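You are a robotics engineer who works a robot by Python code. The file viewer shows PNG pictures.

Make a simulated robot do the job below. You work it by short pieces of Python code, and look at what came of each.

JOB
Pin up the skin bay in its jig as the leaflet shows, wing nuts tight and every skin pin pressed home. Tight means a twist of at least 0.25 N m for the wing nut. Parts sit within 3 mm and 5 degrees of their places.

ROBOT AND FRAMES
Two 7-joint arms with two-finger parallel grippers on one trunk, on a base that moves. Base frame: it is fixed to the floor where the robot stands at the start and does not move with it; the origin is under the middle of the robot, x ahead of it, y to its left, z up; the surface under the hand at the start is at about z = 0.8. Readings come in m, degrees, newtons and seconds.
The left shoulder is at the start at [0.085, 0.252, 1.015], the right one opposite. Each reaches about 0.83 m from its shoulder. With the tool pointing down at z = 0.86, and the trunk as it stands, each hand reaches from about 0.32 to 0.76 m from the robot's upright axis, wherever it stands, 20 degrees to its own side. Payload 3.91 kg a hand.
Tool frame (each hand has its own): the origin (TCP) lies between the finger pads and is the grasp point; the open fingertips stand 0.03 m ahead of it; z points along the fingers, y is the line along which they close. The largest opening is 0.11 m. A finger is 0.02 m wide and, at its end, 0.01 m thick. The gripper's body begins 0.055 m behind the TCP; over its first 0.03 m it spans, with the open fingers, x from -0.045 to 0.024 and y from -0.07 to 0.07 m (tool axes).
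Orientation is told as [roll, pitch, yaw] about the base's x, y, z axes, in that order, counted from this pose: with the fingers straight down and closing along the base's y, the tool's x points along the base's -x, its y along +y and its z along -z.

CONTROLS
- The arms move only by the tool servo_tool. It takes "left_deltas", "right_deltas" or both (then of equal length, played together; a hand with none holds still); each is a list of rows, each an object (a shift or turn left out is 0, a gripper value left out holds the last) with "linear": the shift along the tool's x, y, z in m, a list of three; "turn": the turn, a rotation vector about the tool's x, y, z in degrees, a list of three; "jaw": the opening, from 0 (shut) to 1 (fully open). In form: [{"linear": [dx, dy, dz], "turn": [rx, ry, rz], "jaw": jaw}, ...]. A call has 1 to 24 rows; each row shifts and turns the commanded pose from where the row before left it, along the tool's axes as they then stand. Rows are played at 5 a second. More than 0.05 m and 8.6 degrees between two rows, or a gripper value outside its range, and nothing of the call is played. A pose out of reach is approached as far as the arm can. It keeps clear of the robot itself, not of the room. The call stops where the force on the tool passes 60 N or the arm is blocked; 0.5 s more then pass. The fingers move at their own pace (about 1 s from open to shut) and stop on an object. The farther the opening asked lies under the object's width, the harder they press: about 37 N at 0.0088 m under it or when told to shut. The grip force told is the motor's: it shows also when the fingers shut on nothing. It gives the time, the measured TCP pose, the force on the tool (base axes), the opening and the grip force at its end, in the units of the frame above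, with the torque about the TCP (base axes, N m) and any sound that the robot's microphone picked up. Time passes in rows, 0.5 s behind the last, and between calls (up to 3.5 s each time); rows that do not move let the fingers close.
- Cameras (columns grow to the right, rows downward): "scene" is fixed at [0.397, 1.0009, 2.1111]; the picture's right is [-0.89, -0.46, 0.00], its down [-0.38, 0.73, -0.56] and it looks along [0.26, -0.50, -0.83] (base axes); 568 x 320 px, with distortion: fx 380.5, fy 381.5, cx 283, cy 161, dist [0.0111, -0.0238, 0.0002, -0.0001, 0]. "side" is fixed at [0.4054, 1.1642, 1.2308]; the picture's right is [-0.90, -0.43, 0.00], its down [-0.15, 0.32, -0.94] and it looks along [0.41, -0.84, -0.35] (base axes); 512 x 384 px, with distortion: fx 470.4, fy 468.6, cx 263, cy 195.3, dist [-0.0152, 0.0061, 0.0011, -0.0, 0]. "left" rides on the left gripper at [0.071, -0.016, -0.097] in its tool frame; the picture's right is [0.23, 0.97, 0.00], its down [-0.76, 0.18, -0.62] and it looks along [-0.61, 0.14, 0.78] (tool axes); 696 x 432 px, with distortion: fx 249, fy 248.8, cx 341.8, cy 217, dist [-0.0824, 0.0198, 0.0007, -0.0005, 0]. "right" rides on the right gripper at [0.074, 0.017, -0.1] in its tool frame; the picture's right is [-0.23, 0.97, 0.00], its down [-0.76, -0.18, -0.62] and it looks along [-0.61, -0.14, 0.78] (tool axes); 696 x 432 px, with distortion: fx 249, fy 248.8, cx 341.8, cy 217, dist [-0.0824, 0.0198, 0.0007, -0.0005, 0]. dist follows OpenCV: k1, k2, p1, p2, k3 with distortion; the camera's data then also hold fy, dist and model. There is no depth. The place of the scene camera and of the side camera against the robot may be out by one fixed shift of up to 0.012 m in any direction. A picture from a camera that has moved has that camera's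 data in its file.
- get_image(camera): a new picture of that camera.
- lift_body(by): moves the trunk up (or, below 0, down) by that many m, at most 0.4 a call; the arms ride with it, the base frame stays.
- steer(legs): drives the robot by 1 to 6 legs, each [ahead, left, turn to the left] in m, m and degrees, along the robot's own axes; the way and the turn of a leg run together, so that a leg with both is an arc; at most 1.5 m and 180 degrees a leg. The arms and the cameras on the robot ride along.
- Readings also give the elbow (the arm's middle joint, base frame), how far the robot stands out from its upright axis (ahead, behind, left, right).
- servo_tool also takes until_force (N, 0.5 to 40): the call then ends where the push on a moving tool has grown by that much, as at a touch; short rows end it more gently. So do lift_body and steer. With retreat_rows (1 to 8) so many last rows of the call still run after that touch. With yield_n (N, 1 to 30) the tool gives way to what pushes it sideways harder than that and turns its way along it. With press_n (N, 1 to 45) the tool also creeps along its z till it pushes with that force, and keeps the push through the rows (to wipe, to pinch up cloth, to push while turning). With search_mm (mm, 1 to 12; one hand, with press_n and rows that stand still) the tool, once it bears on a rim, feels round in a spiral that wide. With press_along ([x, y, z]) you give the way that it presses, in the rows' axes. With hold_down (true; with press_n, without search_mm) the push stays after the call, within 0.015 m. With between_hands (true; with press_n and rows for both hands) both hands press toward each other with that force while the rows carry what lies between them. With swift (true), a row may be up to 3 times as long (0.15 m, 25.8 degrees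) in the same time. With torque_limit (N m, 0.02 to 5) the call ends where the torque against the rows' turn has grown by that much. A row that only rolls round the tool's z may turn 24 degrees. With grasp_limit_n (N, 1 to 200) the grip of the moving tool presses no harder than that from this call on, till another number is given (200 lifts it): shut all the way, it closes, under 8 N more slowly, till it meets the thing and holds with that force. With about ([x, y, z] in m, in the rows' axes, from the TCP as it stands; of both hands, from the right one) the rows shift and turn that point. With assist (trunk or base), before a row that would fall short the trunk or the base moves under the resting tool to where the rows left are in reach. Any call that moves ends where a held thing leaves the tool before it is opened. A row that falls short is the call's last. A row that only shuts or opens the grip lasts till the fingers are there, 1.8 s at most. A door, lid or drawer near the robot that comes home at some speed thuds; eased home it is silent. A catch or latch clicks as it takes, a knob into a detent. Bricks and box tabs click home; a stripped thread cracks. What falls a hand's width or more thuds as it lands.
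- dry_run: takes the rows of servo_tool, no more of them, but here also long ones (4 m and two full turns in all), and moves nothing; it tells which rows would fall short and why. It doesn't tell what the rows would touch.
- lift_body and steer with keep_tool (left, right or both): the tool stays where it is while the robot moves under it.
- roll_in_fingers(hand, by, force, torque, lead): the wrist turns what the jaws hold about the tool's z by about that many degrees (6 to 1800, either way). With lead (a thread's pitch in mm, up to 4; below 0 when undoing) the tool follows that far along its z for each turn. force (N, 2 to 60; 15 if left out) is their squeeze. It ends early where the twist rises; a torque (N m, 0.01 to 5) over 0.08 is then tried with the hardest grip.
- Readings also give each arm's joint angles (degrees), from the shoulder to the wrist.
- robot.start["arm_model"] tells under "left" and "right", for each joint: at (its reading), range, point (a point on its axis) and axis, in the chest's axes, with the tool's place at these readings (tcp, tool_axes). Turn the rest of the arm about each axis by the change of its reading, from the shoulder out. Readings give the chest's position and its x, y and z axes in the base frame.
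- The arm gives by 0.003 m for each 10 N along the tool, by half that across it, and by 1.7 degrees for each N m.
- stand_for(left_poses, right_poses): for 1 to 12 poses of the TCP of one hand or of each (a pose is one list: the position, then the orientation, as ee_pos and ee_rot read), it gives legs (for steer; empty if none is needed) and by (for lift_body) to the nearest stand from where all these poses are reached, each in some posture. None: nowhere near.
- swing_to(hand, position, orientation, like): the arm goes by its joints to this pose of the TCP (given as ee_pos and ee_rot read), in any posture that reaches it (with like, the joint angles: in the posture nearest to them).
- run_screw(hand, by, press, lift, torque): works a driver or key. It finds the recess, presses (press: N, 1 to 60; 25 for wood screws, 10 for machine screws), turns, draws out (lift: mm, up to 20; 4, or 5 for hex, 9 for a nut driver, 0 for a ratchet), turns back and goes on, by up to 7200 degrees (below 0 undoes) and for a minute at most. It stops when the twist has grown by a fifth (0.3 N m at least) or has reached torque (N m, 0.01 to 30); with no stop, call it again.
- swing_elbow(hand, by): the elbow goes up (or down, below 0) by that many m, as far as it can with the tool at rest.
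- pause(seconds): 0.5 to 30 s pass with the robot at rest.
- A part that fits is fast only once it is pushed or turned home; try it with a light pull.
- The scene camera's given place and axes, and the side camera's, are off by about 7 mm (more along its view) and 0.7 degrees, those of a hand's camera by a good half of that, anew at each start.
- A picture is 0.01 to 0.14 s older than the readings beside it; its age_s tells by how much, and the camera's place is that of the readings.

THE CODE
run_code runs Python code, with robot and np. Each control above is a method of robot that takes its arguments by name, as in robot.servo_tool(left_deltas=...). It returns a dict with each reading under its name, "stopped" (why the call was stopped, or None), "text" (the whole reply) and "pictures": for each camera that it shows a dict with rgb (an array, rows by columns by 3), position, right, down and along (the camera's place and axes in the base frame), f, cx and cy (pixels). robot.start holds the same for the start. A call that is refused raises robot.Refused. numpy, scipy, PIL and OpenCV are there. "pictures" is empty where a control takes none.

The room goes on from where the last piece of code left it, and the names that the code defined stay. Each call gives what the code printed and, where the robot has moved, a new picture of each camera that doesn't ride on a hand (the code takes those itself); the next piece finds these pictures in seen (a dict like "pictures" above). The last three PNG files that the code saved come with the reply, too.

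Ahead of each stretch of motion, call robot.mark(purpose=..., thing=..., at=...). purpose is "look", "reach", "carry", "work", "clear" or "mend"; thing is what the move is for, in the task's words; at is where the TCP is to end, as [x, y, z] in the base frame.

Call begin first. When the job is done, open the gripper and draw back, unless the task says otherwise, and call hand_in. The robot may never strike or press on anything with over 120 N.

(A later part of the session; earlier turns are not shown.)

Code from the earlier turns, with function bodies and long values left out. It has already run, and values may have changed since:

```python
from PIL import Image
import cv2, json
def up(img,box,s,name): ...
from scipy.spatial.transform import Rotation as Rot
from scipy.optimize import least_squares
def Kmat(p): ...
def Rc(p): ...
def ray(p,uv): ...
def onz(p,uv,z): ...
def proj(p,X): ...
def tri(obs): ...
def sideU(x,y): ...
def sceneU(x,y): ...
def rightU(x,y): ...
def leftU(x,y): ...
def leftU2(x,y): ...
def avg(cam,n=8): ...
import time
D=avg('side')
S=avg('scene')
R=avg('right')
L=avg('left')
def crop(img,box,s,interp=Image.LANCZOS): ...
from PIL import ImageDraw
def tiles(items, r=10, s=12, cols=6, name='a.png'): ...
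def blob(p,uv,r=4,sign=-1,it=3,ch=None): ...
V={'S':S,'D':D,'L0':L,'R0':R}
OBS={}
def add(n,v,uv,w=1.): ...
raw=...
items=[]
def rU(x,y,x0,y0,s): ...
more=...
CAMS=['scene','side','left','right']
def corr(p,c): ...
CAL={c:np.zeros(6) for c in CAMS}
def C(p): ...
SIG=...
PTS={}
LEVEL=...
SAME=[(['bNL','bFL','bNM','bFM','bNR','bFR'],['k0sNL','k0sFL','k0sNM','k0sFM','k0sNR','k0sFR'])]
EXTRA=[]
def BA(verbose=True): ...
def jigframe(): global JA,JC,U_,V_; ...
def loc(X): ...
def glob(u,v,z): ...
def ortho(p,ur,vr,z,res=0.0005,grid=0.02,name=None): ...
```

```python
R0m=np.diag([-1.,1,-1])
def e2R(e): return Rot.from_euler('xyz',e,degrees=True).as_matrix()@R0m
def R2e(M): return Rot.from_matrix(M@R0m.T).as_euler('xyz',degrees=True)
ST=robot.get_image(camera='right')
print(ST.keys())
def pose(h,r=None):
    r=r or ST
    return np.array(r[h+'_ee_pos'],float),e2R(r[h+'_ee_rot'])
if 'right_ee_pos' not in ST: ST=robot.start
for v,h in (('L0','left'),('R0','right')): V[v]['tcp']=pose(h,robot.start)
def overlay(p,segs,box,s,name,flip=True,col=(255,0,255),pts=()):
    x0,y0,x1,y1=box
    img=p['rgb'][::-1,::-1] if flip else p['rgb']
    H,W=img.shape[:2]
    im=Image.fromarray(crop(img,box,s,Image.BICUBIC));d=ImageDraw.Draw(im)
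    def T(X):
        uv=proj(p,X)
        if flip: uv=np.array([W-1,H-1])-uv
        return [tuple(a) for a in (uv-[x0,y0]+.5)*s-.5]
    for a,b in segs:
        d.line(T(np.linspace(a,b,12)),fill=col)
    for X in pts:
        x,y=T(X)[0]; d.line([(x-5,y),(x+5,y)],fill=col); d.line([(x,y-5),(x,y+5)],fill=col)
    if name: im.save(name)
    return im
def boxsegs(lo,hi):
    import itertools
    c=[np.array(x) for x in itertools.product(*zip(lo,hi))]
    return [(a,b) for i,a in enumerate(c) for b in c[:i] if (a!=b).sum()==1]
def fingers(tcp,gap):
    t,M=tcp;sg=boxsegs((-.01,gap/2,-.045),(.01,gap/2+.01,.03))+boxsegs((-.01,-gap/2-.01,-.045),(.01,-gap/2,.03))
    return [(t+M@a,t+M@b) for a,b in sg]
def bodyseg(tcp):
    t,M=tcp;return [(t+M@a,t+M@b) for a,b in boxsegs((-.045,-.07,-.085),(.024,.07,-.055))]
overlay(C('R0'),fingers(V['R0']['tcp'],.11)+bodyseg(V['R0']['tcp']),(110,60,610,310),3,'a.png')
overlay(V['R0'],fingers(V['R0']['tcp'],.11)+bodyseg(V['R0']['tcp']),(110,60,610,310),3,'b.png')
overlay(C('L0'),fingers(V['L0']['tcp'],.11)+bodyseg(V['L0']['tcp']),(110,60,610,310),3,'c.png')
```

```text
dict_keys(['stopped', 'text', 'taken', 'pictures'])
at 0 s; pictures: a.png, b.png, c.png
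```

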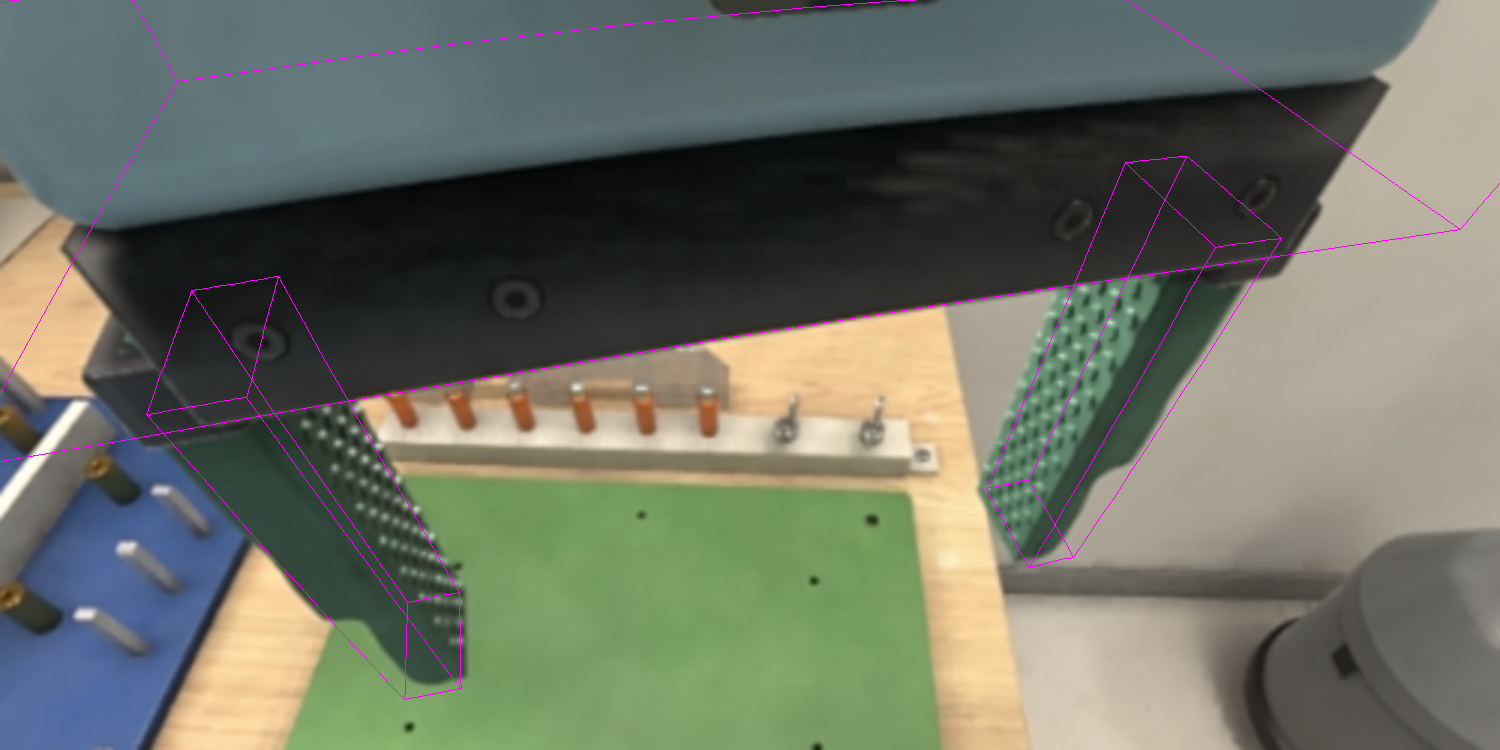

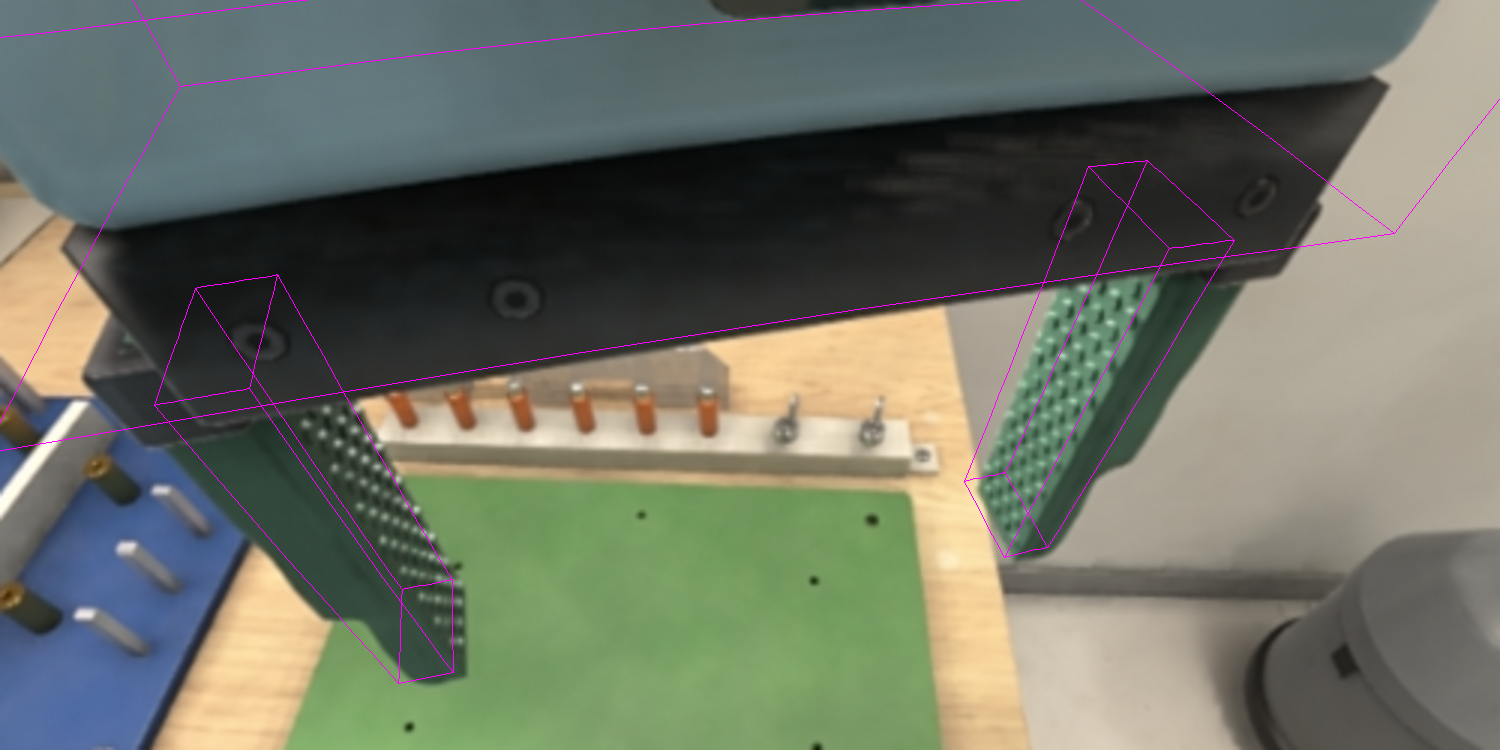

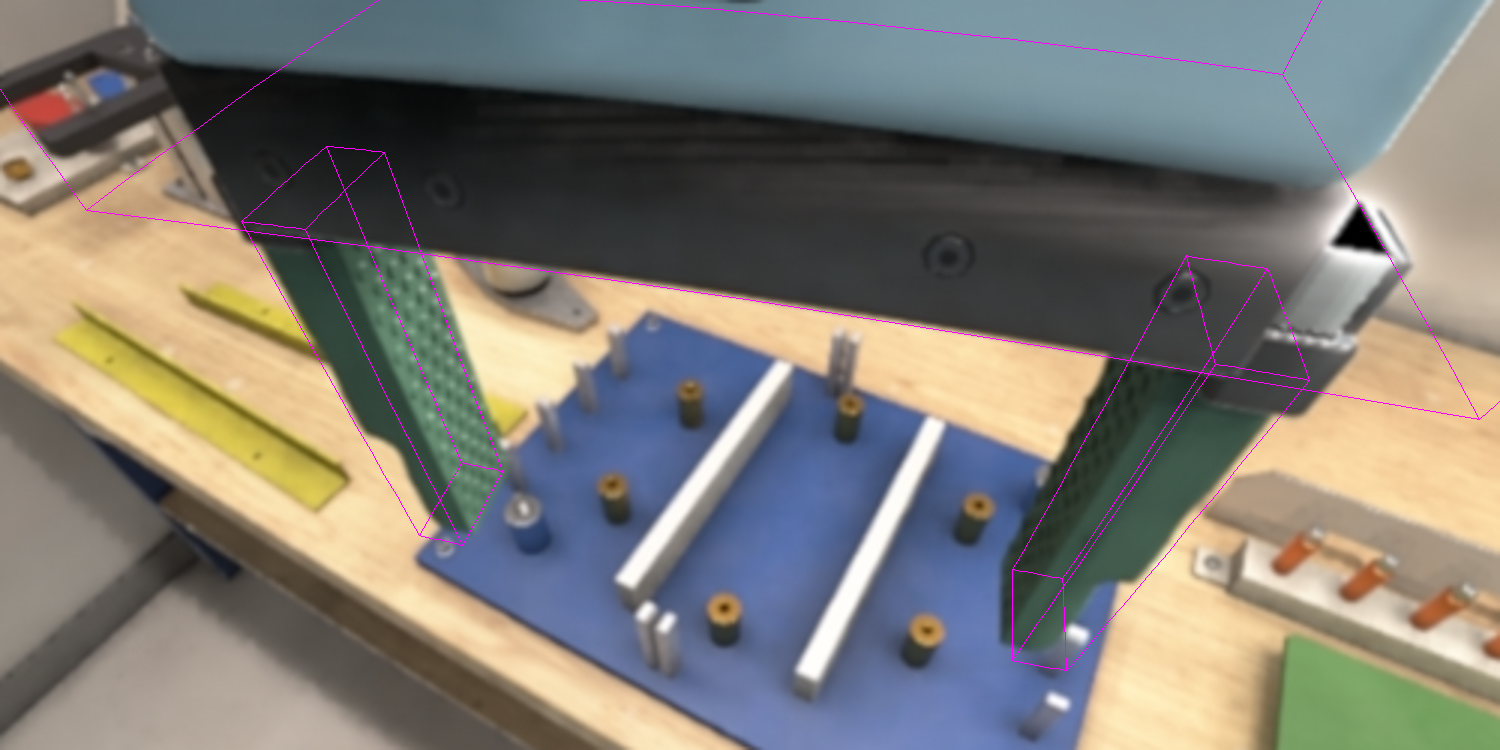

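```python
def gU(x,y): return rU(x,y,110,60,3)
TF={'R0':{'s1+':gU(259,341),'s2+':gU(516,299),'s2-':gU(1073,218),'s1-':gU(1257,195),'tip+':gU(465,676),'tip-':gU(1016,560),'tb+':gU(462,597),'tb-':gU(979,490)},
    'L0':{'s1+':gU(272,168),'s2+':gU(443,190),'s2-':gU(948,256),'s1-':gU(1182,292),'tip+':gU(466,533),'tip-':gU(1002,640),'tb+':gU(502,462),'tb-':gU(1002,568)}}
items=[]
for v in TF:
    for k in TF[v]:
        if k[0]=='s': TF[v][k]=blob(V[v],TF[v][k],4.5)
        items.append((k+v,V[v],TF[v][k]))
q=dict(V['R0']);
tiles([(a,dict(p,rgb=(255*(p['rgb']/255.)**.6).astype(np.uint8)),uv) for a,p,uv in items],r=12,s=7,cols=8)
for v in TF:
    t,M=V[v]['tcp']
    for k,uv in TF[v].items():
        o,d=ray(V[v],uv);o=M.T@(o-t);d=M.T@d
        xx=.024 if k[0]=='s' else (.01 if k[:2]=='ti' else -.01)
        print(v,k,o+d*(xx-o[0])/d[0])
def rows_to(p0,M0,way,jaw=None,step=0.04,astep=7.5,ease=True,n=None):
    """way: list of (pos,R[,jaw]); smooth path through them, as tool-frame rows"""
    from scipy.interpolate import PchipInterpolator
    from scipy.spatial.transform import Slerp
    ps=[np.array(p0)]+[np.array(w[0],float) for w in way];Ms=[M0]+[w[1] for w in way]
    seg=[max(np.linalg.norm(ps[i+1]-ps[i])/step,np.degrees(Rot.from_matrix(Ms[i].T@Ms[i+1]).magnitude())/astep,1e-3) for i in range(len(way))]
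    s=np.r_[0,np.cumsum(seg)]
    fp=PchipInterpolator(s,np.array(ps));fr=Slerp(s,Rot.from_matrix(Ms))
    N=n or max(1,int(np.ceil(s[-1]+(1.5 if ease and s[-1]>1.5 else 0))))
    while True:
        w=np.ones(N)
        if ease and N>=4: w[0]=.6;w[-1]=.35;w[-2]=.75
        ss=np.minimum(np.cumsum(w)/w.sum()*s[-1],s[-1])
        rows=[];p,M=np.array(p0),M0;ok=True;tr=[]
        for x in ss:
            q=fp(x);Q=fr(x).as_matrix()
            lin=M.T@(q-p);tu=np.degrees(Rot.from_matrix(M.T@Q).as_rotvec())
            if np.linalg.norm(lin)>0.0495 or np.linalg.norm(tu)>8.5: ok=False
            rows.append({'linear':[float(a) for a in lin],'turn':[float(a) for a in tu]});p,M=q,Q;tr.append(q)
        if ok: break
        N+=1
    if jaw is not None:
        for r in rows: r['jaw']=float(jaw)
    rows_to.last=np.array(tr)
    return rows
Z_=np.array([0,0,1.])
def Rlevel(up=True,pitch=0.,roll=0.,yaw=0.):
    y=Z_ if up else -Z_; M=np.stack([np.cross(y,U_),y,U_],1)
    return Rot.from_rotvec(np.radians(yaw)*Z_).as_matrix()@Rot.from_rotvec(np.radians(pitch)*V_).as_matrix()@Rot.from_rotvec(np.radians(roll)*U_).as_matrix()@M
p0,M0=pose('right',robot.start)
for upv in (True,False):
    M=Rlevel(upv)
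    way=[(glob(-.26,-.475,.90),M),(glob(-.24,-.475,.82),M),(glob(-.17,-.475,.82),M),(glob(-.17,-.475,.89),M),(glob(-.12,-.03,.89),M),(glob(-.12,-.03,.835),M)]
    rows=[];p,Q=p0,M0
    for q,Q2 in way:
        rows.append({'linear':list(map(float,Q.T@(q-p))),'turn':list(map(float,np.degrees(Rot.from_matrix(Q.T@Q2).as_rotvec())))});p,Q=q,Q2
    print(upv,robot.dry_run(right_deltas=rows)['text'])
```

```text
R0 s1+ [ 0.024   0.0439 -0.0618]
R0 s2+ [ 0.024   0.0235 -0.0618]
R0 s2- [ 0.024  -0.0263 -0.0619]
R0 s1- [ 0.024  -0.0468 -0.062 ]
R0 tip+ [0.01   0.0535 0.0324]
R0 tip- [ 0.01   -0.0586  0.0326]
R0 tb+ [-0.01    0.0551  0.0371]
R0 tb- [-0.01   -0.0599  0.0349]
L0 s1+ [ 0.024   0.0351 -0.0647]
L0 s2+ [ 0.024   0.0196 -0.0641]
L0 s2- [ 0.024  -0.0203 -0.0639]
L0 s1- [ 0.024  -0.0367 -0.0638]
L0 tip+ [0.01   0.0487 0.0168]
L0 tip- [ 0.01   -0.0463  0.0159]
L0 tb+ [-0.01    0.0516  0.0212]
L0 tb- [-0.01   -0.0487  0.025 ]
True right hand would fall short: row 1, 2, 3, 4, 5, 6 (row 1: joint 4 at its end (1 is at the shoulder); short by 0.127 m and 73.0 degrees; the last pose is in reach with the trunk moved by 0.05 m; with assist the robot looks for a place from which the rows are in reach)
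False right hand would fall short: row 1, 2, 3, 4, 5, 6 (row 1: joint 4 at its end (1 is at the shoulder); short by 0.124 m and 62.0 degrees; another posture of the arm reaches the last pose; with assist the robot looks for a place from which the rows are in reach)
at 0 s; pictures: scene, side, a.png
```

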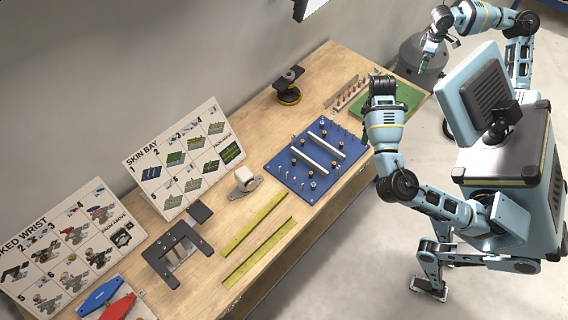

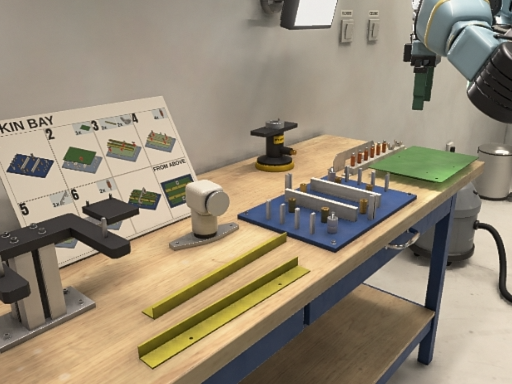

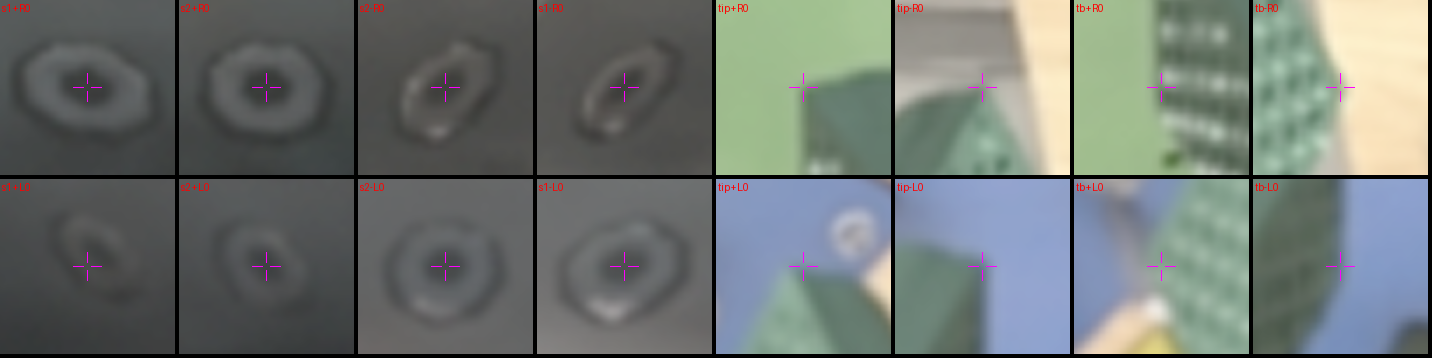

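```python
# gripper marks as extra terms of the fit (unknown screws are kept as pseudo points)
PTS['_s1']=np.array([.024,.042,-.063]);PTS['_s2']=np.array([.024,.023,-.063]);PTS['_tip']=np.array([.01,.055,.03]);PTS['_tb']=np.array([-.01,.055,.03])
def BA(verbose=True,show=None):
    names=sorted({n for n,v in OBS})
    for n in names:
        if n not in PTS:
            o=[(C(v),OBS[(m,v)][0]) for m,v in OBS if m==n]
            PTS[n]=tri(o)[0] if len(o)>1 else onz(o[0][0],o[0][1],0.815)
    names+=['_s1','_s2','_tip','_tb']
    idx={n:i for i,n in enumerate(names)}
    views=sorted({v for n,v in OBS})
    mv=[v for v in views if V[v]['cam'] in('left','right')]
    byv={v:[(idx[n],)+OBS[(n,w)] for n,w in OBS if w==v] for v in views}
    byv={v:(np.array([a[0] for a in l]),np.array([a[1] for a in l]),np.array([a[2] for a in l])) for v,l in byv.items()}
    NP=24+3*len(names)
    def f(x):
        cal={c:x[6*i:6*i+6] for i,c in enumerate(CAMS)};X=x[24:NP].reshape(-1,3);r=[];dv=x[NP:].reshape(-1,6)
        for v in views:
            i,uv,w=byv[v];c=cal[V[v]['cam']]+(dv[mv.index(v)] if v in mv else 0)
            r.append(((proj(corr(V[v],c),X[i])-uv)*w[:,None]/0.3).ravel())
        r.append((dv/np.array([VS[0]]*3+[VS[1]]*3)).ravel())
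        for v in TF:
            t,M=V[v]['tcp'];q=corr(V[v],cal[V[v]['cam']])
            Y=np.array([t+M@(X[idx['_'+k[:-1]]]*[1,1 if k[-1]=='+' else -1,1]) for k in TF[v]])
            r.append(((proj(q,Y)-np.array(list(TF[v].values())))/np.array([[.8 if k[0]=='s' else 1.] for k in TF[v]])).ravel())
        r.append([(X[idx['_s1'],0]-X[idx['_s2'],0])/1e-4,(X[idx['_s1'],2]-X[idx['_s2'],2])/1e-4,(X[idx['_s1'],0]-.024)/.002])
        r.append((X[idx['_tip']]-[.01,.055,.03])/[.001,.0004,.001]);r.append((X[idx['_tb']]-[-.01,.055,.03])/[.001,.0004,.001])
        r.append([(X[idx['_tip'],0]+X[idx['_tb'],0])/.0004,(X[idx['_tip'],2]-X[idx['_tb'],2])/.0004])
        for c in CAMS: r.append(cal[c][:3]/SIG[c][0]); r.append(cal[c][3:]/SIG[c][1])
        for g in LEVEL:
            z=np.array([X[idx[n],2] for n in g if n in idx]); 
            if len(z)>1: r.append((z-z.mean())/0.0002)
        for a,b in SAME:
            r.append(np.array([(np.linalg.norm(X[idx[a[i]],:2]-X[idx[a[j]],:2])-np.linalg.norm(X[idx[b[i]],:2]-X[idx[b[j]],:2]))/0.0004 for i in range(len(a)) for j in range(i)]))
        for e in EXTRA: r.append(np.atleast_1d(e(lambda n:X[idx[n]],cal)))
        return np.concatenate(r)
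    x0=np.concatenate([CAL[c] for c in CAMS]+[PTS[n] for n in names]+[np.zeros(6*len(mv))])
    s=least_squares(f,x0,loss='soft_l1',f_scale=2.,x_scale=1e-3)
    cov=np.linalg.pinv(s.jac.T@s.jac); sd=np.sqrt(np.diag(cov))
    for i,c in enumerate(CAMS):
        CAL[c]=s.x[6*i:6*i+6].copy()
        print(c,(CAL[c][:3]*1000).round(1),np.degrees(CAL[c][3:]).round(2),'sd',(sd[6*i:6*i+3]*1000).round(1),np.degrees(sd[6*i+3:6*i+6]).round(2))
    for v,d in zip(mv,s.x[NP:].reshape(-1,6)):
        V[v]['dv']=d.copy()
        if verbose: print(v,(d[:3]*1000).round(1),np.degrees(d[3:]).round(2))
    for n in names: PTS[n]=s.x[24+3*idx[n]:27+3*idx[n]].copy()
    jigframe()
    for n in names:
        if verbose and (show is None or n in show): print(n,PTS[n] if n[0]=='_' else loc(PTS[n]),(sd[24+3*idx[n]:27+3*idx[n]]*1000).round(1),{v:round(float(np.linalg.norm(proj(C(v),PTS[n])[0]-OBS[(m,v)][0])),1) for m,v in OBS if m==n})
    print('cost',s.cost,'JC',JC,np.degrees(JA))
def C(p): 
    if isinstance(p,str): p=V[p]
    return corr(p,CAL[p['cam']]+p.get('dv',0))
VS=(0.0004,np.radians(.08))
SIG['left']=SIG['right']=(0.004,np.radians(.4))
BA(show=['bNL','bFR','bNM','k0NL','k0FR','k0sNM','cNR','pin3','_s1','_s2','_tip','_tb','stL'])
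AM=robot.start['arm_model']
def fk(h,q,chest,allp=False):
    m=AM[h];T=np.eye(4);pts=[];ax=[]
    for j in range(7):
        a=np.array(m['axis'][j]);a=a/np.linalg.norm(a);p=np.array(m['point'][j])
        pts.append(T[:3,:3]@p+T[:3,3]);ax.append(T[:3,:3]@a)
        Rj=Rot.from_rotvec(a*np.radians(q[j]-m['at'][j])).as_matrix()
        Tj=np.eye(4);Tj[:3,:3]=Rj;Tj[:3,3]=p-Rj@p;T=T@Tj
    cp,cR=chest
    t=cp+cR@(T[:3,:3]@np.array(m['tcp'])+T[:3,3]);M=cR@T[:3,:3]@np.array(m['tool_axes']).T
    if allp: return t,M,np.array(pts)@cR.T+cp,np.array(ax)@cR.T
    return t,M
def chest(r): return np.array(r['chest position']),np.array(r['chest axes']).T
CH0=chest(robot.start)
for h in('left','right'): print(fk(h,robot.start[h+'_joint angles'],CH0,True))
```

```text
scene [ -9.7  -0.9 -14.6] [ 0.44 -0.61  0.3 ] sd [8.5 8.3 6.5] [0.3  0.31 0.19]
side [-0.6 -9.1  9. ] [-0.25  0.27  0.51] sd [3.2 2.8 4.6] [0.13 0.14 0.12]
left [-1.3 -5.3 -9.9] [-0.33  0.03 -0.32] sd [0.4 0.7 1.1] [0.18 0.12 0.11]
right [1.5 0.5 1.9] [-0.29  0.34  0.06] sd [0.3 0.7 1.1] [0.16 0.1  0.1 ]
L0 [ 0.  -0.1  0. ] [-0.02  0.03  0.05]
R0 [0. 0. 0.] [-0.01  0.01 -0.03]
bFR [ 0.0462 -0.0999  0.8383] [1.6 0.8 1.6] {'S': 0.1, 'D': 0.4, 'L0': 0.1, 'R0': 0.5}
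bNL [-0.0461  0.1002  0.8383] [1.6 1.1 1.6] {'S': 0.3, 'D': 0.2, 'L0': 0.2, 'R0': 0.6}
bNM [-0.0861  0.0004  0.8382] [1.3 0.9 1.6] {'S': 0.1, 'D': 0.2, 'L0': 0.1, 'R0': 0.2}
cNR [-0.1334 -0.1934  0.8055] [1.2 0.8 1.8] {'S': 0.2, 'D': 0.2, 'L0': 0.6, 'R0': 0.8}
k0FR [ 0.0372 -0.5801  0.8233] [1.5 1.2 1.6] {'R0': 0.0}
k0NL [-0.1385 -0.3095  0.8233] [1.1 0.6 1.6] {'D': 0.3, 'L0': 0.2, 'R0': 0.3}
k0sNM [-0.1368 -0.4441  0.8233] [1.  0.7 1.6] {'D': 0.2, 'R0': 0.1}
pin3 [ 0.1067 -0.3602  0.8569] [1.8 1.1 1.7] {'D': 0.4, 'L0': 0.1, 'R0': 0.1}
stL [-0.0883  0.1331  0.8494] [1.7 1.6 2. ] {'S': 0.8, 'D': 0.9, 'L0': 0.7}
_s1 [ 0.0216  0.0454 -0.0607] [0.8 0.7 1.1] {}
_s2 [ 0.0216  0.025  -0.0607] [0.8 0.4 1.1] {}
_tip [0.009  0.0549 0.0301] [0.3 0.3 0.7] {}
_tb [-0.0089  0.055   0.0301] [0.3 0.3 0.7] {}
cost 48.194288374499244 JC [0.7183 0.115  0.8382] -15.333638637573275
(array([0.5323, 0.1114, 1.0967]), array([[-1.    , -0.0009,  0.0007],
       [-0.0009,  1.    ,  0.0005],
       [-0.0007,  0.0005, -1.    ]]), array([[0.0856, 0.1825, 1.0149],
       [0.0856, 0.2525, 1.0149],
       [0.1717, 0.2871, 1.0516],
       [0.3793, 0.3407, 1.1477],
       [0.4442, 0.2786, 1.1977],
       [0.5322, 0.1113, 1.2866],
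       [0.5322, 0.1113, 1.2316]]), array([[ 0.    , -1.    ,  0.    ],
       [-0.392 ,  0.    ,  0.9199],
       [-0.8628, -0.347 , -0.3677],
       [ 0.4558, -0.219 , -0.8627],
       [-0.4211,  0.8009, -0.4257],
       [ 0.8849,  0.4657,  0.0008],
       [-0.0007, -0.0005,  1.    ]]))
(array([ 0.4513, -0.339 ,  1.0845]), array([[-1.    ,  0.    , -0.0004],
       [-0.    ,  1.    ,  0.0008],
       [ 0.0004,  0.0008, -1.    ]]), array([[ 0.0856, -0.1815,  1.0149],
       [ 0.0856, -0.2515,  1.0149],
       [ 0.1061, -0.3246,  1.0796],
       [ 0.181 , -0.4831,  1.2361],
       [ 0.2749, -0.4502,  1.262 ],
       [ 0.4513, -0.3391,  1.2744],
       [ 0.4513, -0.339 ,  1.2194]]), array([[ 0.    , -1.    ,  0.    ],
       [-0.9531,  0.    ,  0.3026],
       [ 0.206 , -0.7326,  0.6487],
       [-0.3949,  0.5444,  0.74  ],
       [ 0.8447,  0.5319,  0.0595],
       [ 0.5329, -0.8462, -0.0009],
       [-0.0004,  0.0008, -1.    ]]))
at 0 s; pictures: none, as the robot has not moved
```

```python
def ik(h,t,M,ch,q0,it=60,qref=None,wref=0.0):
    rg=np.array(AM[h]['range']);q=np.array(q0,float)
    for _ in range(it):
        a,A,pts,ax=fk(h,q,ch,True)
        e=np.r_[t-a,0.3*Rot.from_matrix(M@A.T).as_rotvec()]
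        if np.linalg.norm(e)<2e-4: return q,True
        J=np.vstack([np.cross(ax,a-pts).T,0.3*ax.T])
        dq=np.degrees(J.T@np.linalg.solve(J@J.T+1e-4*np.eye(6),e))
        dq*=min(1,25/np.abs(dq).max());q=np.clip(q+dq,rg[:,0],rg[:,1])
    return q,False
def margin(h,q): rg=np.array(AM[h]['range']);return np.minimum(q-rg[:,0],rg[:,1]-q).min()
def fam(h,t,M,ch,n=40,seed=0):
    rs=np.random.RandomState(seed);rg=np.array(AM[h]['range']);out=[]
    for i in range(n):
        q,ok=ik(h,t,M,ch,rs.uniform(rg[:,0],rg[:,1]))
        if ok: out.append(q)
    out.sort(key=lambda q:-margin(h,q));return out
def P6(t,M): return [float(a) for a in t]+[float(a) for a in R2e(M)]
for h in('right','left'):
  for upv in(True,False):
    M=Rlevel(upv)
    ps=[P6(glob(-.215,-.475,.825),M),P6(glob(-.168,-.475,.825),M),P6(glob(-.168,-.475,.89),M),P6(glob(-.118,-.03,.89),M),P6(glob(-.118,-.03,.838),M),P6(glob(-.17,-.03,.838),M)]
    print(h,upv,robot.stand_for(**{h+'_poses':ps})['text'])
for upv in(True,False):
    M=Rlevel(upv)
    for nm,t in(('pre',glob(-.215,-.475,.825)),('put',glob(-.118,-.03,.84))):
        print(upv,nm)
        for q in fam('right',t,M,CH0)[:6]: print('  ',q.round(0),round(margin('right',q)),fk('right',q,CH0,True)[2][3])
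```

```text
right True legs: [[-0.075, 0.15, 0.0], [0.0, 0.0, 15.0]]
by: 0.0
right False legs: [[-0.075, 0.15, 0.0]]
by: 0.0
left True legs: [[-0.075, -0.075, 0.0]]
by: 0.0
left False legs: [[-0.075, -0.225, 0.0]]
by: -0.1
True pre
True put
   [ 78. -19. -67.  70. -56. -87. 168.] 4 [ 0.3032 -0.118   0.7993]
   [ 77. -19. -66.  70. 122.  86. -13.] 4 [ 0.2988 -0.1157  0.7963]
   [ 77. -19. -65.  70. -58. -86. 167.] 4 [ 0.2973 -0.115   0.7953]
   [ 79. -18. -69.  70. -54. -89. 169.] 3 [ 0.3085 -0.1205  0.8032]
   [ 80. -18. -70.  70. -53. -89. 169.] 3 [ 0.3115 -0.1218  0.8056]
   [ 73. -21. -61.  70. 117.  83. -15.] 2 [ 0.2836 -0.1075  0.7875]
False pre
False put
   [ 101.  -15.  -94.   70.  -22. -102.    6.] 8 [ 0.3699 -0.1351  0.8835]
   [ 90. -16. -82.  70. -38. -97.  -3.] 7 [ 0.3452 -0.1336  0.8406]
   [ 83. -17. -73.  70. -49. -92.  -9.] 6 [ 0.3212 -0.1262  0.8138]
   [ 75. -20. -63.  70. 119.  84. 166.] 3 [ 0.29   -0.1112  0.7908]
   [ 102.  -15.  -97.   70.  162.  103. -172.] 0 [ 0.3732 -0.1342  0.8918]
   [ 102.  -15.  -97.   70.  162.  103. -172.] 0 [ 0.3732 -0.1342  0.8918]
at 0 s; pictures: scene, side
```

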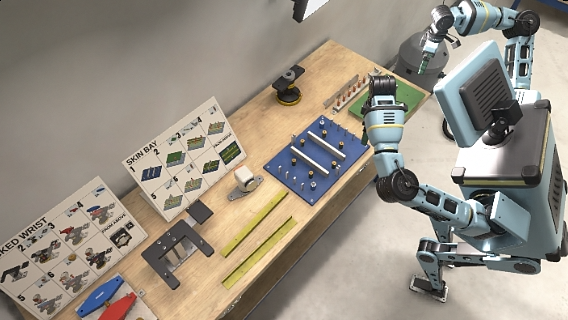

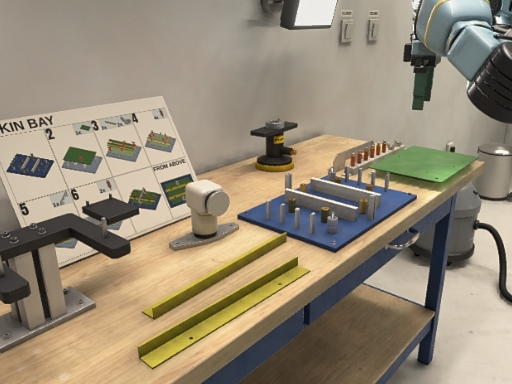

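```python
def chest_at(x,y,hd,ch=CH0):
    Rz=Rot.from_euler('z',hd,degrees=True).as_matrix();return np.array([x,y,0])+Rz@ch[0],Rz@ch[1]
print(loc([0,0,0]))
t0=time.time()
for (x,y,hd) in [(-.075,.15,0),(-.03,.18,0),(0,.22,0),(-.05,.22,0),(0,.22,-15)]:
    ch=chest_at(x,y,hd);print('stand',x,y,hd,loc([x,y,0]))
    for upv in (True,False):
        M=Rlevel(upv)
        for nm,t in(('pre',glob(-.215,-.475,.825)),('put',glob(-.118,-.03,.84))):
            F=fam('right',t,M,ch,n=24)
            for sg in(1,-1):
                G=[q for q in F if q[5]*sg>0]
                if G: q=G[0];print('  ',upv,nm,q.round(0),round(margin('right',q)),loc(fk('right',q,ch,True)[2][3]).round(2))
print(time.time()-t0)
```

```text
[-0.6624 -0.3008  0.    ]
stand -0.075 0.15 0 [-0.7743 -0.176   0.    ]
   True pre [  4.  41.  13. 135. 147.  37. -19.] 9 [-0.66 -0.64  0.79]
   True pre [ 19.   3.  28. 135.  21. -32.  83.] 9 [-0.68 -0.45  0.69]
   True put [ 78.   2. -59.  84. 132.  77. -15.] 25 [-0.4  -0.32  0.78]
   True put [ 70.  -4. -46.  84. -58. -68. 157.] 15 [-0.44 -0.3   0.76]
   False pre [  28.  -11.   38.  135. -143.   41.   55.] 9 [-0.65 -0.36  0.68]
   False pre [  28.  -12.   38.  135.   38.  -41. -125.] 9 [-0.65 -0.35  0.68]
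   False put [ 57. -23. -22.  84. 103.  45. 146.] 0 [-0.53 -0.22  0.75]
   False put [ 87.   6. -71.  84. -38. -84.  -8.] 29 [-0.36 -0.33  0.82]
stand -0.03 0.18 0 [-0.7389 -0.1352  0.    ]
   True pre [  21.   -7.   44.  137. -132.   41. -125.] 7 [-0.65 -0.35  0.69]
   True pre [ 14.   1.  38. 137.  40. -33.  69.] 7 [-0.68 -0.4   0.7 ]
   True put [ 74.   9. -60.  98. 132.  82. -19.] 32 [-0.37 -0.32  0.76]
   True put [ 61.  -1. -44.  98. -59. -68. 151.] 21 [-0.44 -0.29  0.73]
   False pre [  29.  -14.   51.  137. -128.   49.   45.] 7 [-0.62 -0.3   0.69]
   False pre [  20.   -6.   43.  137.   47.  -39. -123.] 7 [-0.66 -0.36  0.69]
   False put [ 47. -23. -22.  98. 106.  42. 137.] 0 [-0.54 -0.2   0.72]
   False put [ 77.  11. -64.  98. -45. -85. -16.] 30 [-0.36 -0.33  0.78]
stand 0 0.22 0 [-0.7205 -0.0887  0.    ]
   True pre [-22.  41.  34. 135. 132.  25.   9.] 9 [-0.69 -0.58  0.87]
   True pre [  9.   5.  46. 135.  54. -31.  63.] 9 [-0.68 -0.39  0.71]
   True put [ 65.  13. -54. 109. 130.  80. -24.] 34 [-0.38 -0.31  0.74]
   True put [ 54.   3. -40. 109. -58. -66. 146.] 26 [-0.45 -0.27  0.71]
   False pre [ -39.   57.   37.  135.  120.   42. -149.] 9 [-0.64 -0.63  0.95]
   False pre [   6.    8.   44.  135.   51.  -27. -110.] 9 [-0.69 -0.41  0.72]
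   False put [ 39. -23. -19. 109. 113.  38. 128.] 0 [-0.56 -0.16  0.72]
   False put [ 63.  12. -51. 109. -52. -78. -26.] 35 [-0.39 -0.31  0.73]
stand -0.05 0.22 0 [-0.7688 -0.1019  0.    ]
   True pre [-10.  45.  28. 130. 144.  27.  -3.] 14 [-0.69 -0.6   0.84]
   True pre [ 18.   7.  41. 130.  44. -33.  69.] 14 [-0.68 -0.4   0.7 ]
   True put [ 72.  13. -54.  99. 134.  76. -20.] 30 [-0.4  -0.31  0.76]
   True put [ 58.  -2. -34.  99. -58. -59. 146.] 21 [-0.48 -0.26  0.72]
   False pre [  32.   -7.   52.  130. -127.   49.   47.] 14 [-0.62 -0.31  0.68]
   False pre [  26.   -1.   47.  130.   51.  -42. -125.] 14 [-0.65 -0.35  0.68]
   False put [ 48. -23. -14.  99. 113.  37. 131.] 0 [-0.56 -0.16  0.73]
   False put [ 73.  13. -56.  99. -46. -77. -19.] 36 [-0.4  -0.32  0.76]
stand 0 0.22 -15 [-0.7205 -0.0887  0.    ]
   True pre [  28.   -1.   29.  130. -134.   42. -125.] 14 [-0.65 -0.35  0.68]
   True pre [ 26.   2.  27. 130.  44. -39.  59.] 14 [-0.66 -0.37  0.68]
   True put [ 78.   1. -69.  94. 136.  77. -16.] 24 [-0.4  -0.32  0.78]
   True put [ 69.  -3. -59.  94. -51. -69. 156.] 16 [-0.43 -0.3   0.75]
   False pre [  28.   -1.   29.  130. -134.   42.   55.] 14 [-0.65 -0.35  0.68]
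   False pre [  28.   -0.   29.  130.   46.  -41. -124.] 14 [-0.65 -0.35  0.68]
   False put [ 48. -23. -34.  94. 112.  42. 137.] 0 [-0.54 -0.19  0.73]
   False put [ 84.   3. -76.  94. -39. -82. -11.] 26 [-0.38 -0.33  0.8 ]
13.380025625228882
at 0 s; pictures: none, as the robot has not moved
```

```python
def show(r,hs=('left','right')):
    s=f"t={r.get('time_s')} stop={r['stopped']}"
    for h in hs:
        if h+'_ee_pos' in r: s+=f"\n {h}: loc{loc(r[h+'_ee_pos'])} rot{r[h+'_ee_rot']} F{r[h+'_ft_force']} M{r[h+'_moment']} gap {r[h+'_finger_gap']} grip {r[h+'_grasp_force']} q{r[h+'_joint angles']}"
    extra=[l for l in r['text'].split('\n') if not any(l.startswith(k) for k in('time_s','left_','right_','trunk tr','robot x','stands out','chest '))]
    print(s,*extra,sep='\n ')
def upd(r,quiet=False,hs=('left','right')):
    global ST
    ST=r
    if not quiet: show(r,hs)
    return r
def mark(purpose,thing,at): robot.mark(purpose=purpose,thing=thing,at=[round(float(a),4) for a in at])
def snap(name,cam,n=1):
    p=avg(cam,n) if n>1 else dict(robot.get_image(camera=cam)['pictures'][cam])
    p['cam']=cam
    if cam in('left','right'): p['tcp']=pose(cam);p['gap']=ST[cam+'_finger_gap']
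    V[name]=p;return p
ch=chest_at(-.05,.22,0)
Mg=Rlevel(True)
q0=np.array(robot.start['right_joint angles'])
q1,ok=ik('right',glob(-.225,-.47,.84),Mg,ch,[-10,45,28,130,144,27,-3]);print(q1,ok)
for s in np.linspace(0,1,11):
    t,M,pts,ax=fk('right',q0+(q1-q0)*s,ch,True);print(loc(t+.03*M[:,2]).round(3),loc(pts[5]).round(3),loc(pts[3]).round(3))
mark('reach','skin',glob(-.168,-.47,.823))
r=upd(robot.steer(legs=[[-.05,.22,0]]))
print(r['robot x, y, heading'],r['chest position'],r['stands out'])
snap('L1','left',3);snap('R1','right',3)
Image.fromarray(np.vstack([V['L1']['rgb'][::-1,::-1],V['R1']['rgb'][::-1,::-1]])).resize((1044,1296),Image.BICUBIC).save('a.png')
```

```text
[-12.859   46.0194  30.0894 133.7672 145.7397  29.6686  -4.0819] True
[-0.244 -0.309  1.054] [-0.244 -0.31   1.274] [-0.466 -0.52   1.236]
[-0.228 -0.29   1.013] [-0.23  -0.348  1.225] [-0.459 -0.553  1.195]
[-0.214 -0.272  0.983] [-0.225 -0.382  1.173] [-0.459 -0.581  1.151]
[-0.202 -0.258  0.964] [-0.228 -0.411  1.12 ] [-0.467 -0.605  1.105]
[-0.189 -0.253  0.952] [-0.238 -0.434  1.068] [-0.482 -0.623  1.058]
[-0.175 -0.261  0.944] [-0.256 -0.452  1.017] [-0.504 -0.635  1.013]
[-0.163 -0.282  0.936] [-0.28  -0.465  0.971] [-0.533 -0.641  0.97 ]
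[-0.154 -0.317  0.923] [-0.309 -0.473  0.929] [-0.568 -0.641  0.931]
[-0.154 -0.363  0.903] [-0.343 -0.476  0.893] [-0.607 -0.634  0.897]
[-0.167 -0.415  0.875] [-0.378 -0.475  0.863] [-0.65  -0.621  0.869]
[-0.195 -0.47   0.84 ] [-0.415 -0.47   0.84 ] [-0.694 -0.601  0.848]
t=2.7 stop=None
 left: loc[-0.2867  0.1479  1.0967] rot[-0.1, 0.0, 0.2] F[0.5, -0.2, 0.3] M[0.0, 0.03, -0.04] gap 0.1102 grip 0.0 q[148.0, 20.3, -76.5, 76.0, -72.5, 115.2, -117.7]
 right: loc[-0.2448 -0.3059  1.0857] rot[0.0, 0.0, 0.2] F[-0.4, -0.4, 0.5] M[0.02, 0.01, -0.01] gap 0.1101 grip 0.0 q[17.3, 132.9, 36.9, 100.2, 132.2, -93.4, 32.2]
[-0.0515, 0.2204, 0.3] [0.0177, 0.2214, 1.0265] [0.581, 0.319, 0.415, 0.565]
at 3 s; pictures: scene, side, a.png
```

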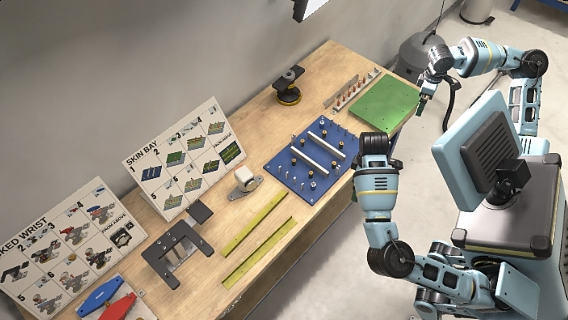

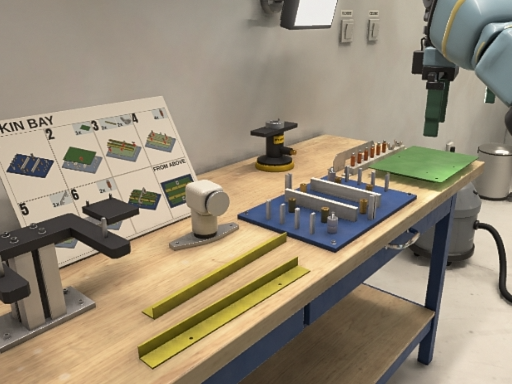

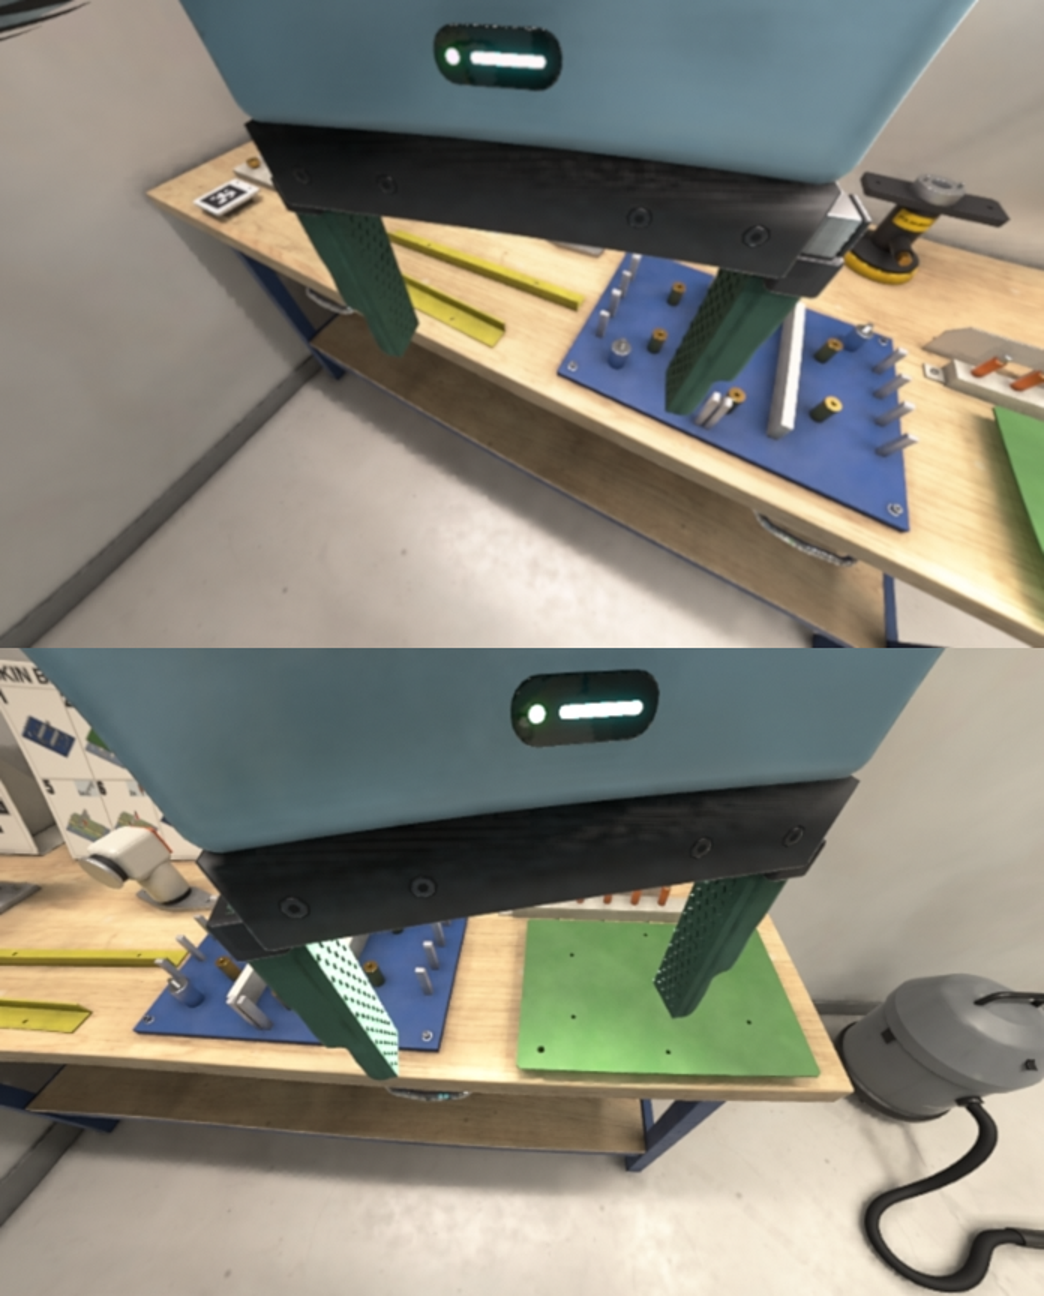

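```python
def auto(v,names,r=3.5,w=1.,sign=-1,name='a.png',commit=True,rt=9):
    items=[];q=C(v)
    for n in names:
        uv0=proj(q,PTS[n])[0]
        if not(6<uv0[0]<V[v]['rgb'].shape[1]-6 and 6<uv0[1]<V[v]['rgb'].shape[0]-6): continue
        uv=blob(V[v],uv0,r,sign);d=np.array(uv)-uv0
        items.append((f'{n} {v} {d.round(1)}',V[v],uv))
        if commit: add(n,v,uv,w)
    return items
it=auto('R1',['k0NL','k0sNL','k0sFL','k0sFM','k0sNM','k0sNR','bNR'])+auto('L1',['bNL','bFL','bNM','bNR','bFR','hNR'],r=3)
tiles(it,r=9,s=11,cols=7)
CH=chest(ST)
Mp=Rlevel(True,pitch=8)
q1,ok=ik('right',glob(-.24,-.47,.86),Mp,CH,[-10,45,28,130,144,27,-3]);print(q1,ok)
for s in np.linspace(0.6,1,5):
    t,M,pts,ax=fk('right',q0+(q1-q0)*s,CH,True);print(loc(t+.03*M[:,2]-.065*M[:,1]).round(3),loc(pts[5]).round(3),loc(pts[3]).round(3))
```

```text
[-27.8141  53.9446  43.5336 140.2051 161.9393  36.9799  -6.683 ] True
[-0.17  -0.262  0.892] [-0.288 -0.436  0.984] [-0.52  -0.639  0.994]
[-0.162 -0.297  0.878] [-0.319 -0.449  0.95 ] [-0.556 -0.645  0.964]
[-0.163 -0.348  0.856] [-0.353 -0.459  0.922] [-0.598 -0.646  0.94 ]
[-0.181 -0.408  0.826] [-0.39  -0.466  0.901] [-0.643 -0.642  0.923]
[-0.219 -0.47   0.791] [-0.428 -0.47   0.886] [-0.689 -0.632  0.914]
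at 3 s; pictures: a.png
```

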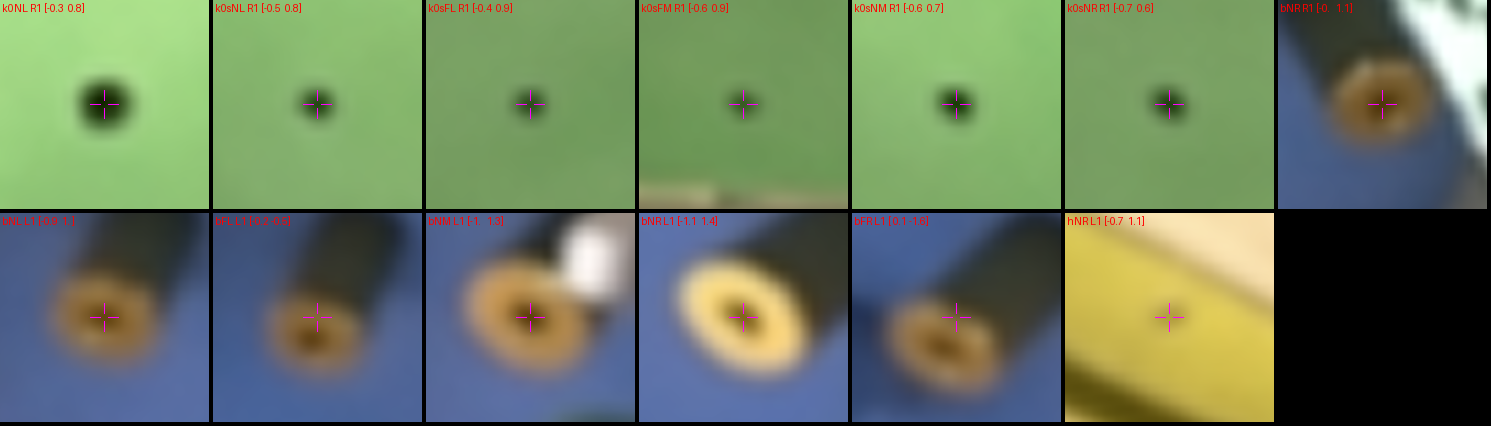

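```python
for n,d in(('bFL',(-.3,2)),('bFR',(-1.1,2.8))):
    uv=np.array(OBS[(n,'L1')][0])+d;add(n,'L1',blob(V['L1'],uv,2.2))
BA(show=['bNL','bFR','bFL','bNM','k0NL','k0FR','k0sNM','cNR'])
Mp=Rlevel(True,pitch=10)
tp=glob(-.24,-.47,.885)
q1,ok=ik('right',tp,Mp,CH,[-10,45,28,130,144,27,-3]);print(q1,ok)
for s in np.linspace(0.6,1,9):
    t,M,pts,ax=fk('right',q0+(q1-q0)*s,CH,True);print(loc(t+.03*M[:,2]-.065*M[:,1]).round(3),loc(pts[5]).round(3),loc(pts[3]).round(3))
for q in fam('right',tp,Mp,CH,n=40):
    if q[5]>0 and q[4]>0: print(q.round(0),round(margin('right',q)))
```

```text
scene [-10.   -1.6 -11.5] [ 0.46 -0.56  0.35] sd [8.4 8.2 5.6] [0.3  0.31 0.18]
side [ -0.6 -10.6  11.7] [-0.26  0.33  0.53] sd [2.8 2.7 3.8] [0.12 0.13 0.12]
left [ -1.3  -4.9 -10. ] [-0.2   0.01 -0.24] sd [0.3 0.7 1.1] [0.16 0.1  0.09]
right [1.5 0.8 1.9] [-0.15  0.38  0.08] sd [0.3 0.6 1.1] [0.14 0.09 0.09]
L0 [-0.1  0.2 -0.2] [-0.1  -0.02  0.02]
L1 [ 0.1 -0.2  0.1] [0.07 0.04 0.03]
R0 [ 0.   0.1 -0.1] [-0.05  0.01  0.01]
R1 [ 0.1 -0.2  0.2] [ 0.05  0.02 -0.02]
bFL [0.0459 0.0995 0.8394] [1.5 0.8 1.5] {'S': 0.2, 'D': 0.1, 'L0': 0.4, 'R0': 0.7, 'L1': 0.2}
bFR [ 0.046  -0.0997  0.8397] [1.3 0.7 1.4] {'S': 0.1, 'D': 0.3, 'L0': 0.1, 'R0': 0.4, 'L1': 0.1}
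bNL [-0.0461  0.1     0.8397] [1.3 0.8 1.4] {'S': 0.3, 'D': 0.2, 'L0': 0.2, 'R0': 0.7, 'L1': 0.2}
bNM [-0.0859  0.0004  0.8396] [1.1 0.6 1.4] {'S': 0.1, 'D': 0.2, 'L0': 0.1, 'R0': 0.2, 'L1': 0.1}
cNR [-0.133  -0.193   0.8069] [1.1 0.8 1.6] {'S': 0.2, 'D': 0.2, 'L0': 0.7, 'R0': 0.8}
k0FR [ 0.0371 -0.5788  0.8245] [1.4 1.1 1.4] {'R0': 0.0}
k0NL [-0.1381 -0.309   0.8245] [0.9 0.5 1.4] {'D': 0.3, 'L0': 0.2, 'R0': 0.3, 'R1': 0.0}
k0sNM [-0.1363 -0.4434  0.8245] [0.9 0.6 1.4] {'D': 0.2, 'R0': 0.1, 'R1': 0.1}
cost 53.19599429751854 JC [0.7176 0.1144 0.8396] -15.402879226040284
[-46.5049  60.5679  60.6141 142.7928 164.      41.1003   3.1581] True
[-0.183 -0.236  0.891] [-0.288 -0.415  0.989] [-0.504 -0.634  1.011]
[-0.177 -0.253  0.886] [-0.303 -0.424  0.974] [-0.521 -0.64   0.999]
[-0.172 -0.275  0.879] [-0.319 -0.432  0.961] [-0.54  -0.645  0.989]
[-0.17  -0.301  0.871] [-0.335 -0.44   0.949] [-0.56  -0.648  0.982]
[-0.171 -0.33   0.861] [-0.353 -0.447  0.939] [-0.582 -0.651  0.977]
[-0.176 -0.363  0.85 ] [-0.371 -0.454  0.931] [-0.603 -0.652  0.974]
[-0.186 -0.398  0.838] [-0.389 -0.46   0.925] [-0.626 -0.653  0.973]
[-0.201 -0.434  0.827] [-0.408 -0.465  0.921] [-0.648 -0.652  0.975]
[-0.222 -0.47   0.816] [-0.427 -0.47   0.918] [-0.671 -0.649  0.979]
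[ 70. 115. -75. 143. 146.  54.  40.] 1
[168.  21. 135. 143. 149.  98. 102.] 1
[ 24. 130. -48. 143. 141.  72.  67.] 1
[146.   1. 126. 143. 164. 111. 132.] 0
[  1. 147. -43. 143. 143.  88.  87.] 0
[-47.  61.  61. 143. 164.  41.   3.] 0
[146.   1. 126. 143. 164. 111. 132.] 0
[170.  22. 136. 143. 148.  97. 100.] 0
at 3 s; pictures: none, as the robot has not moved
```

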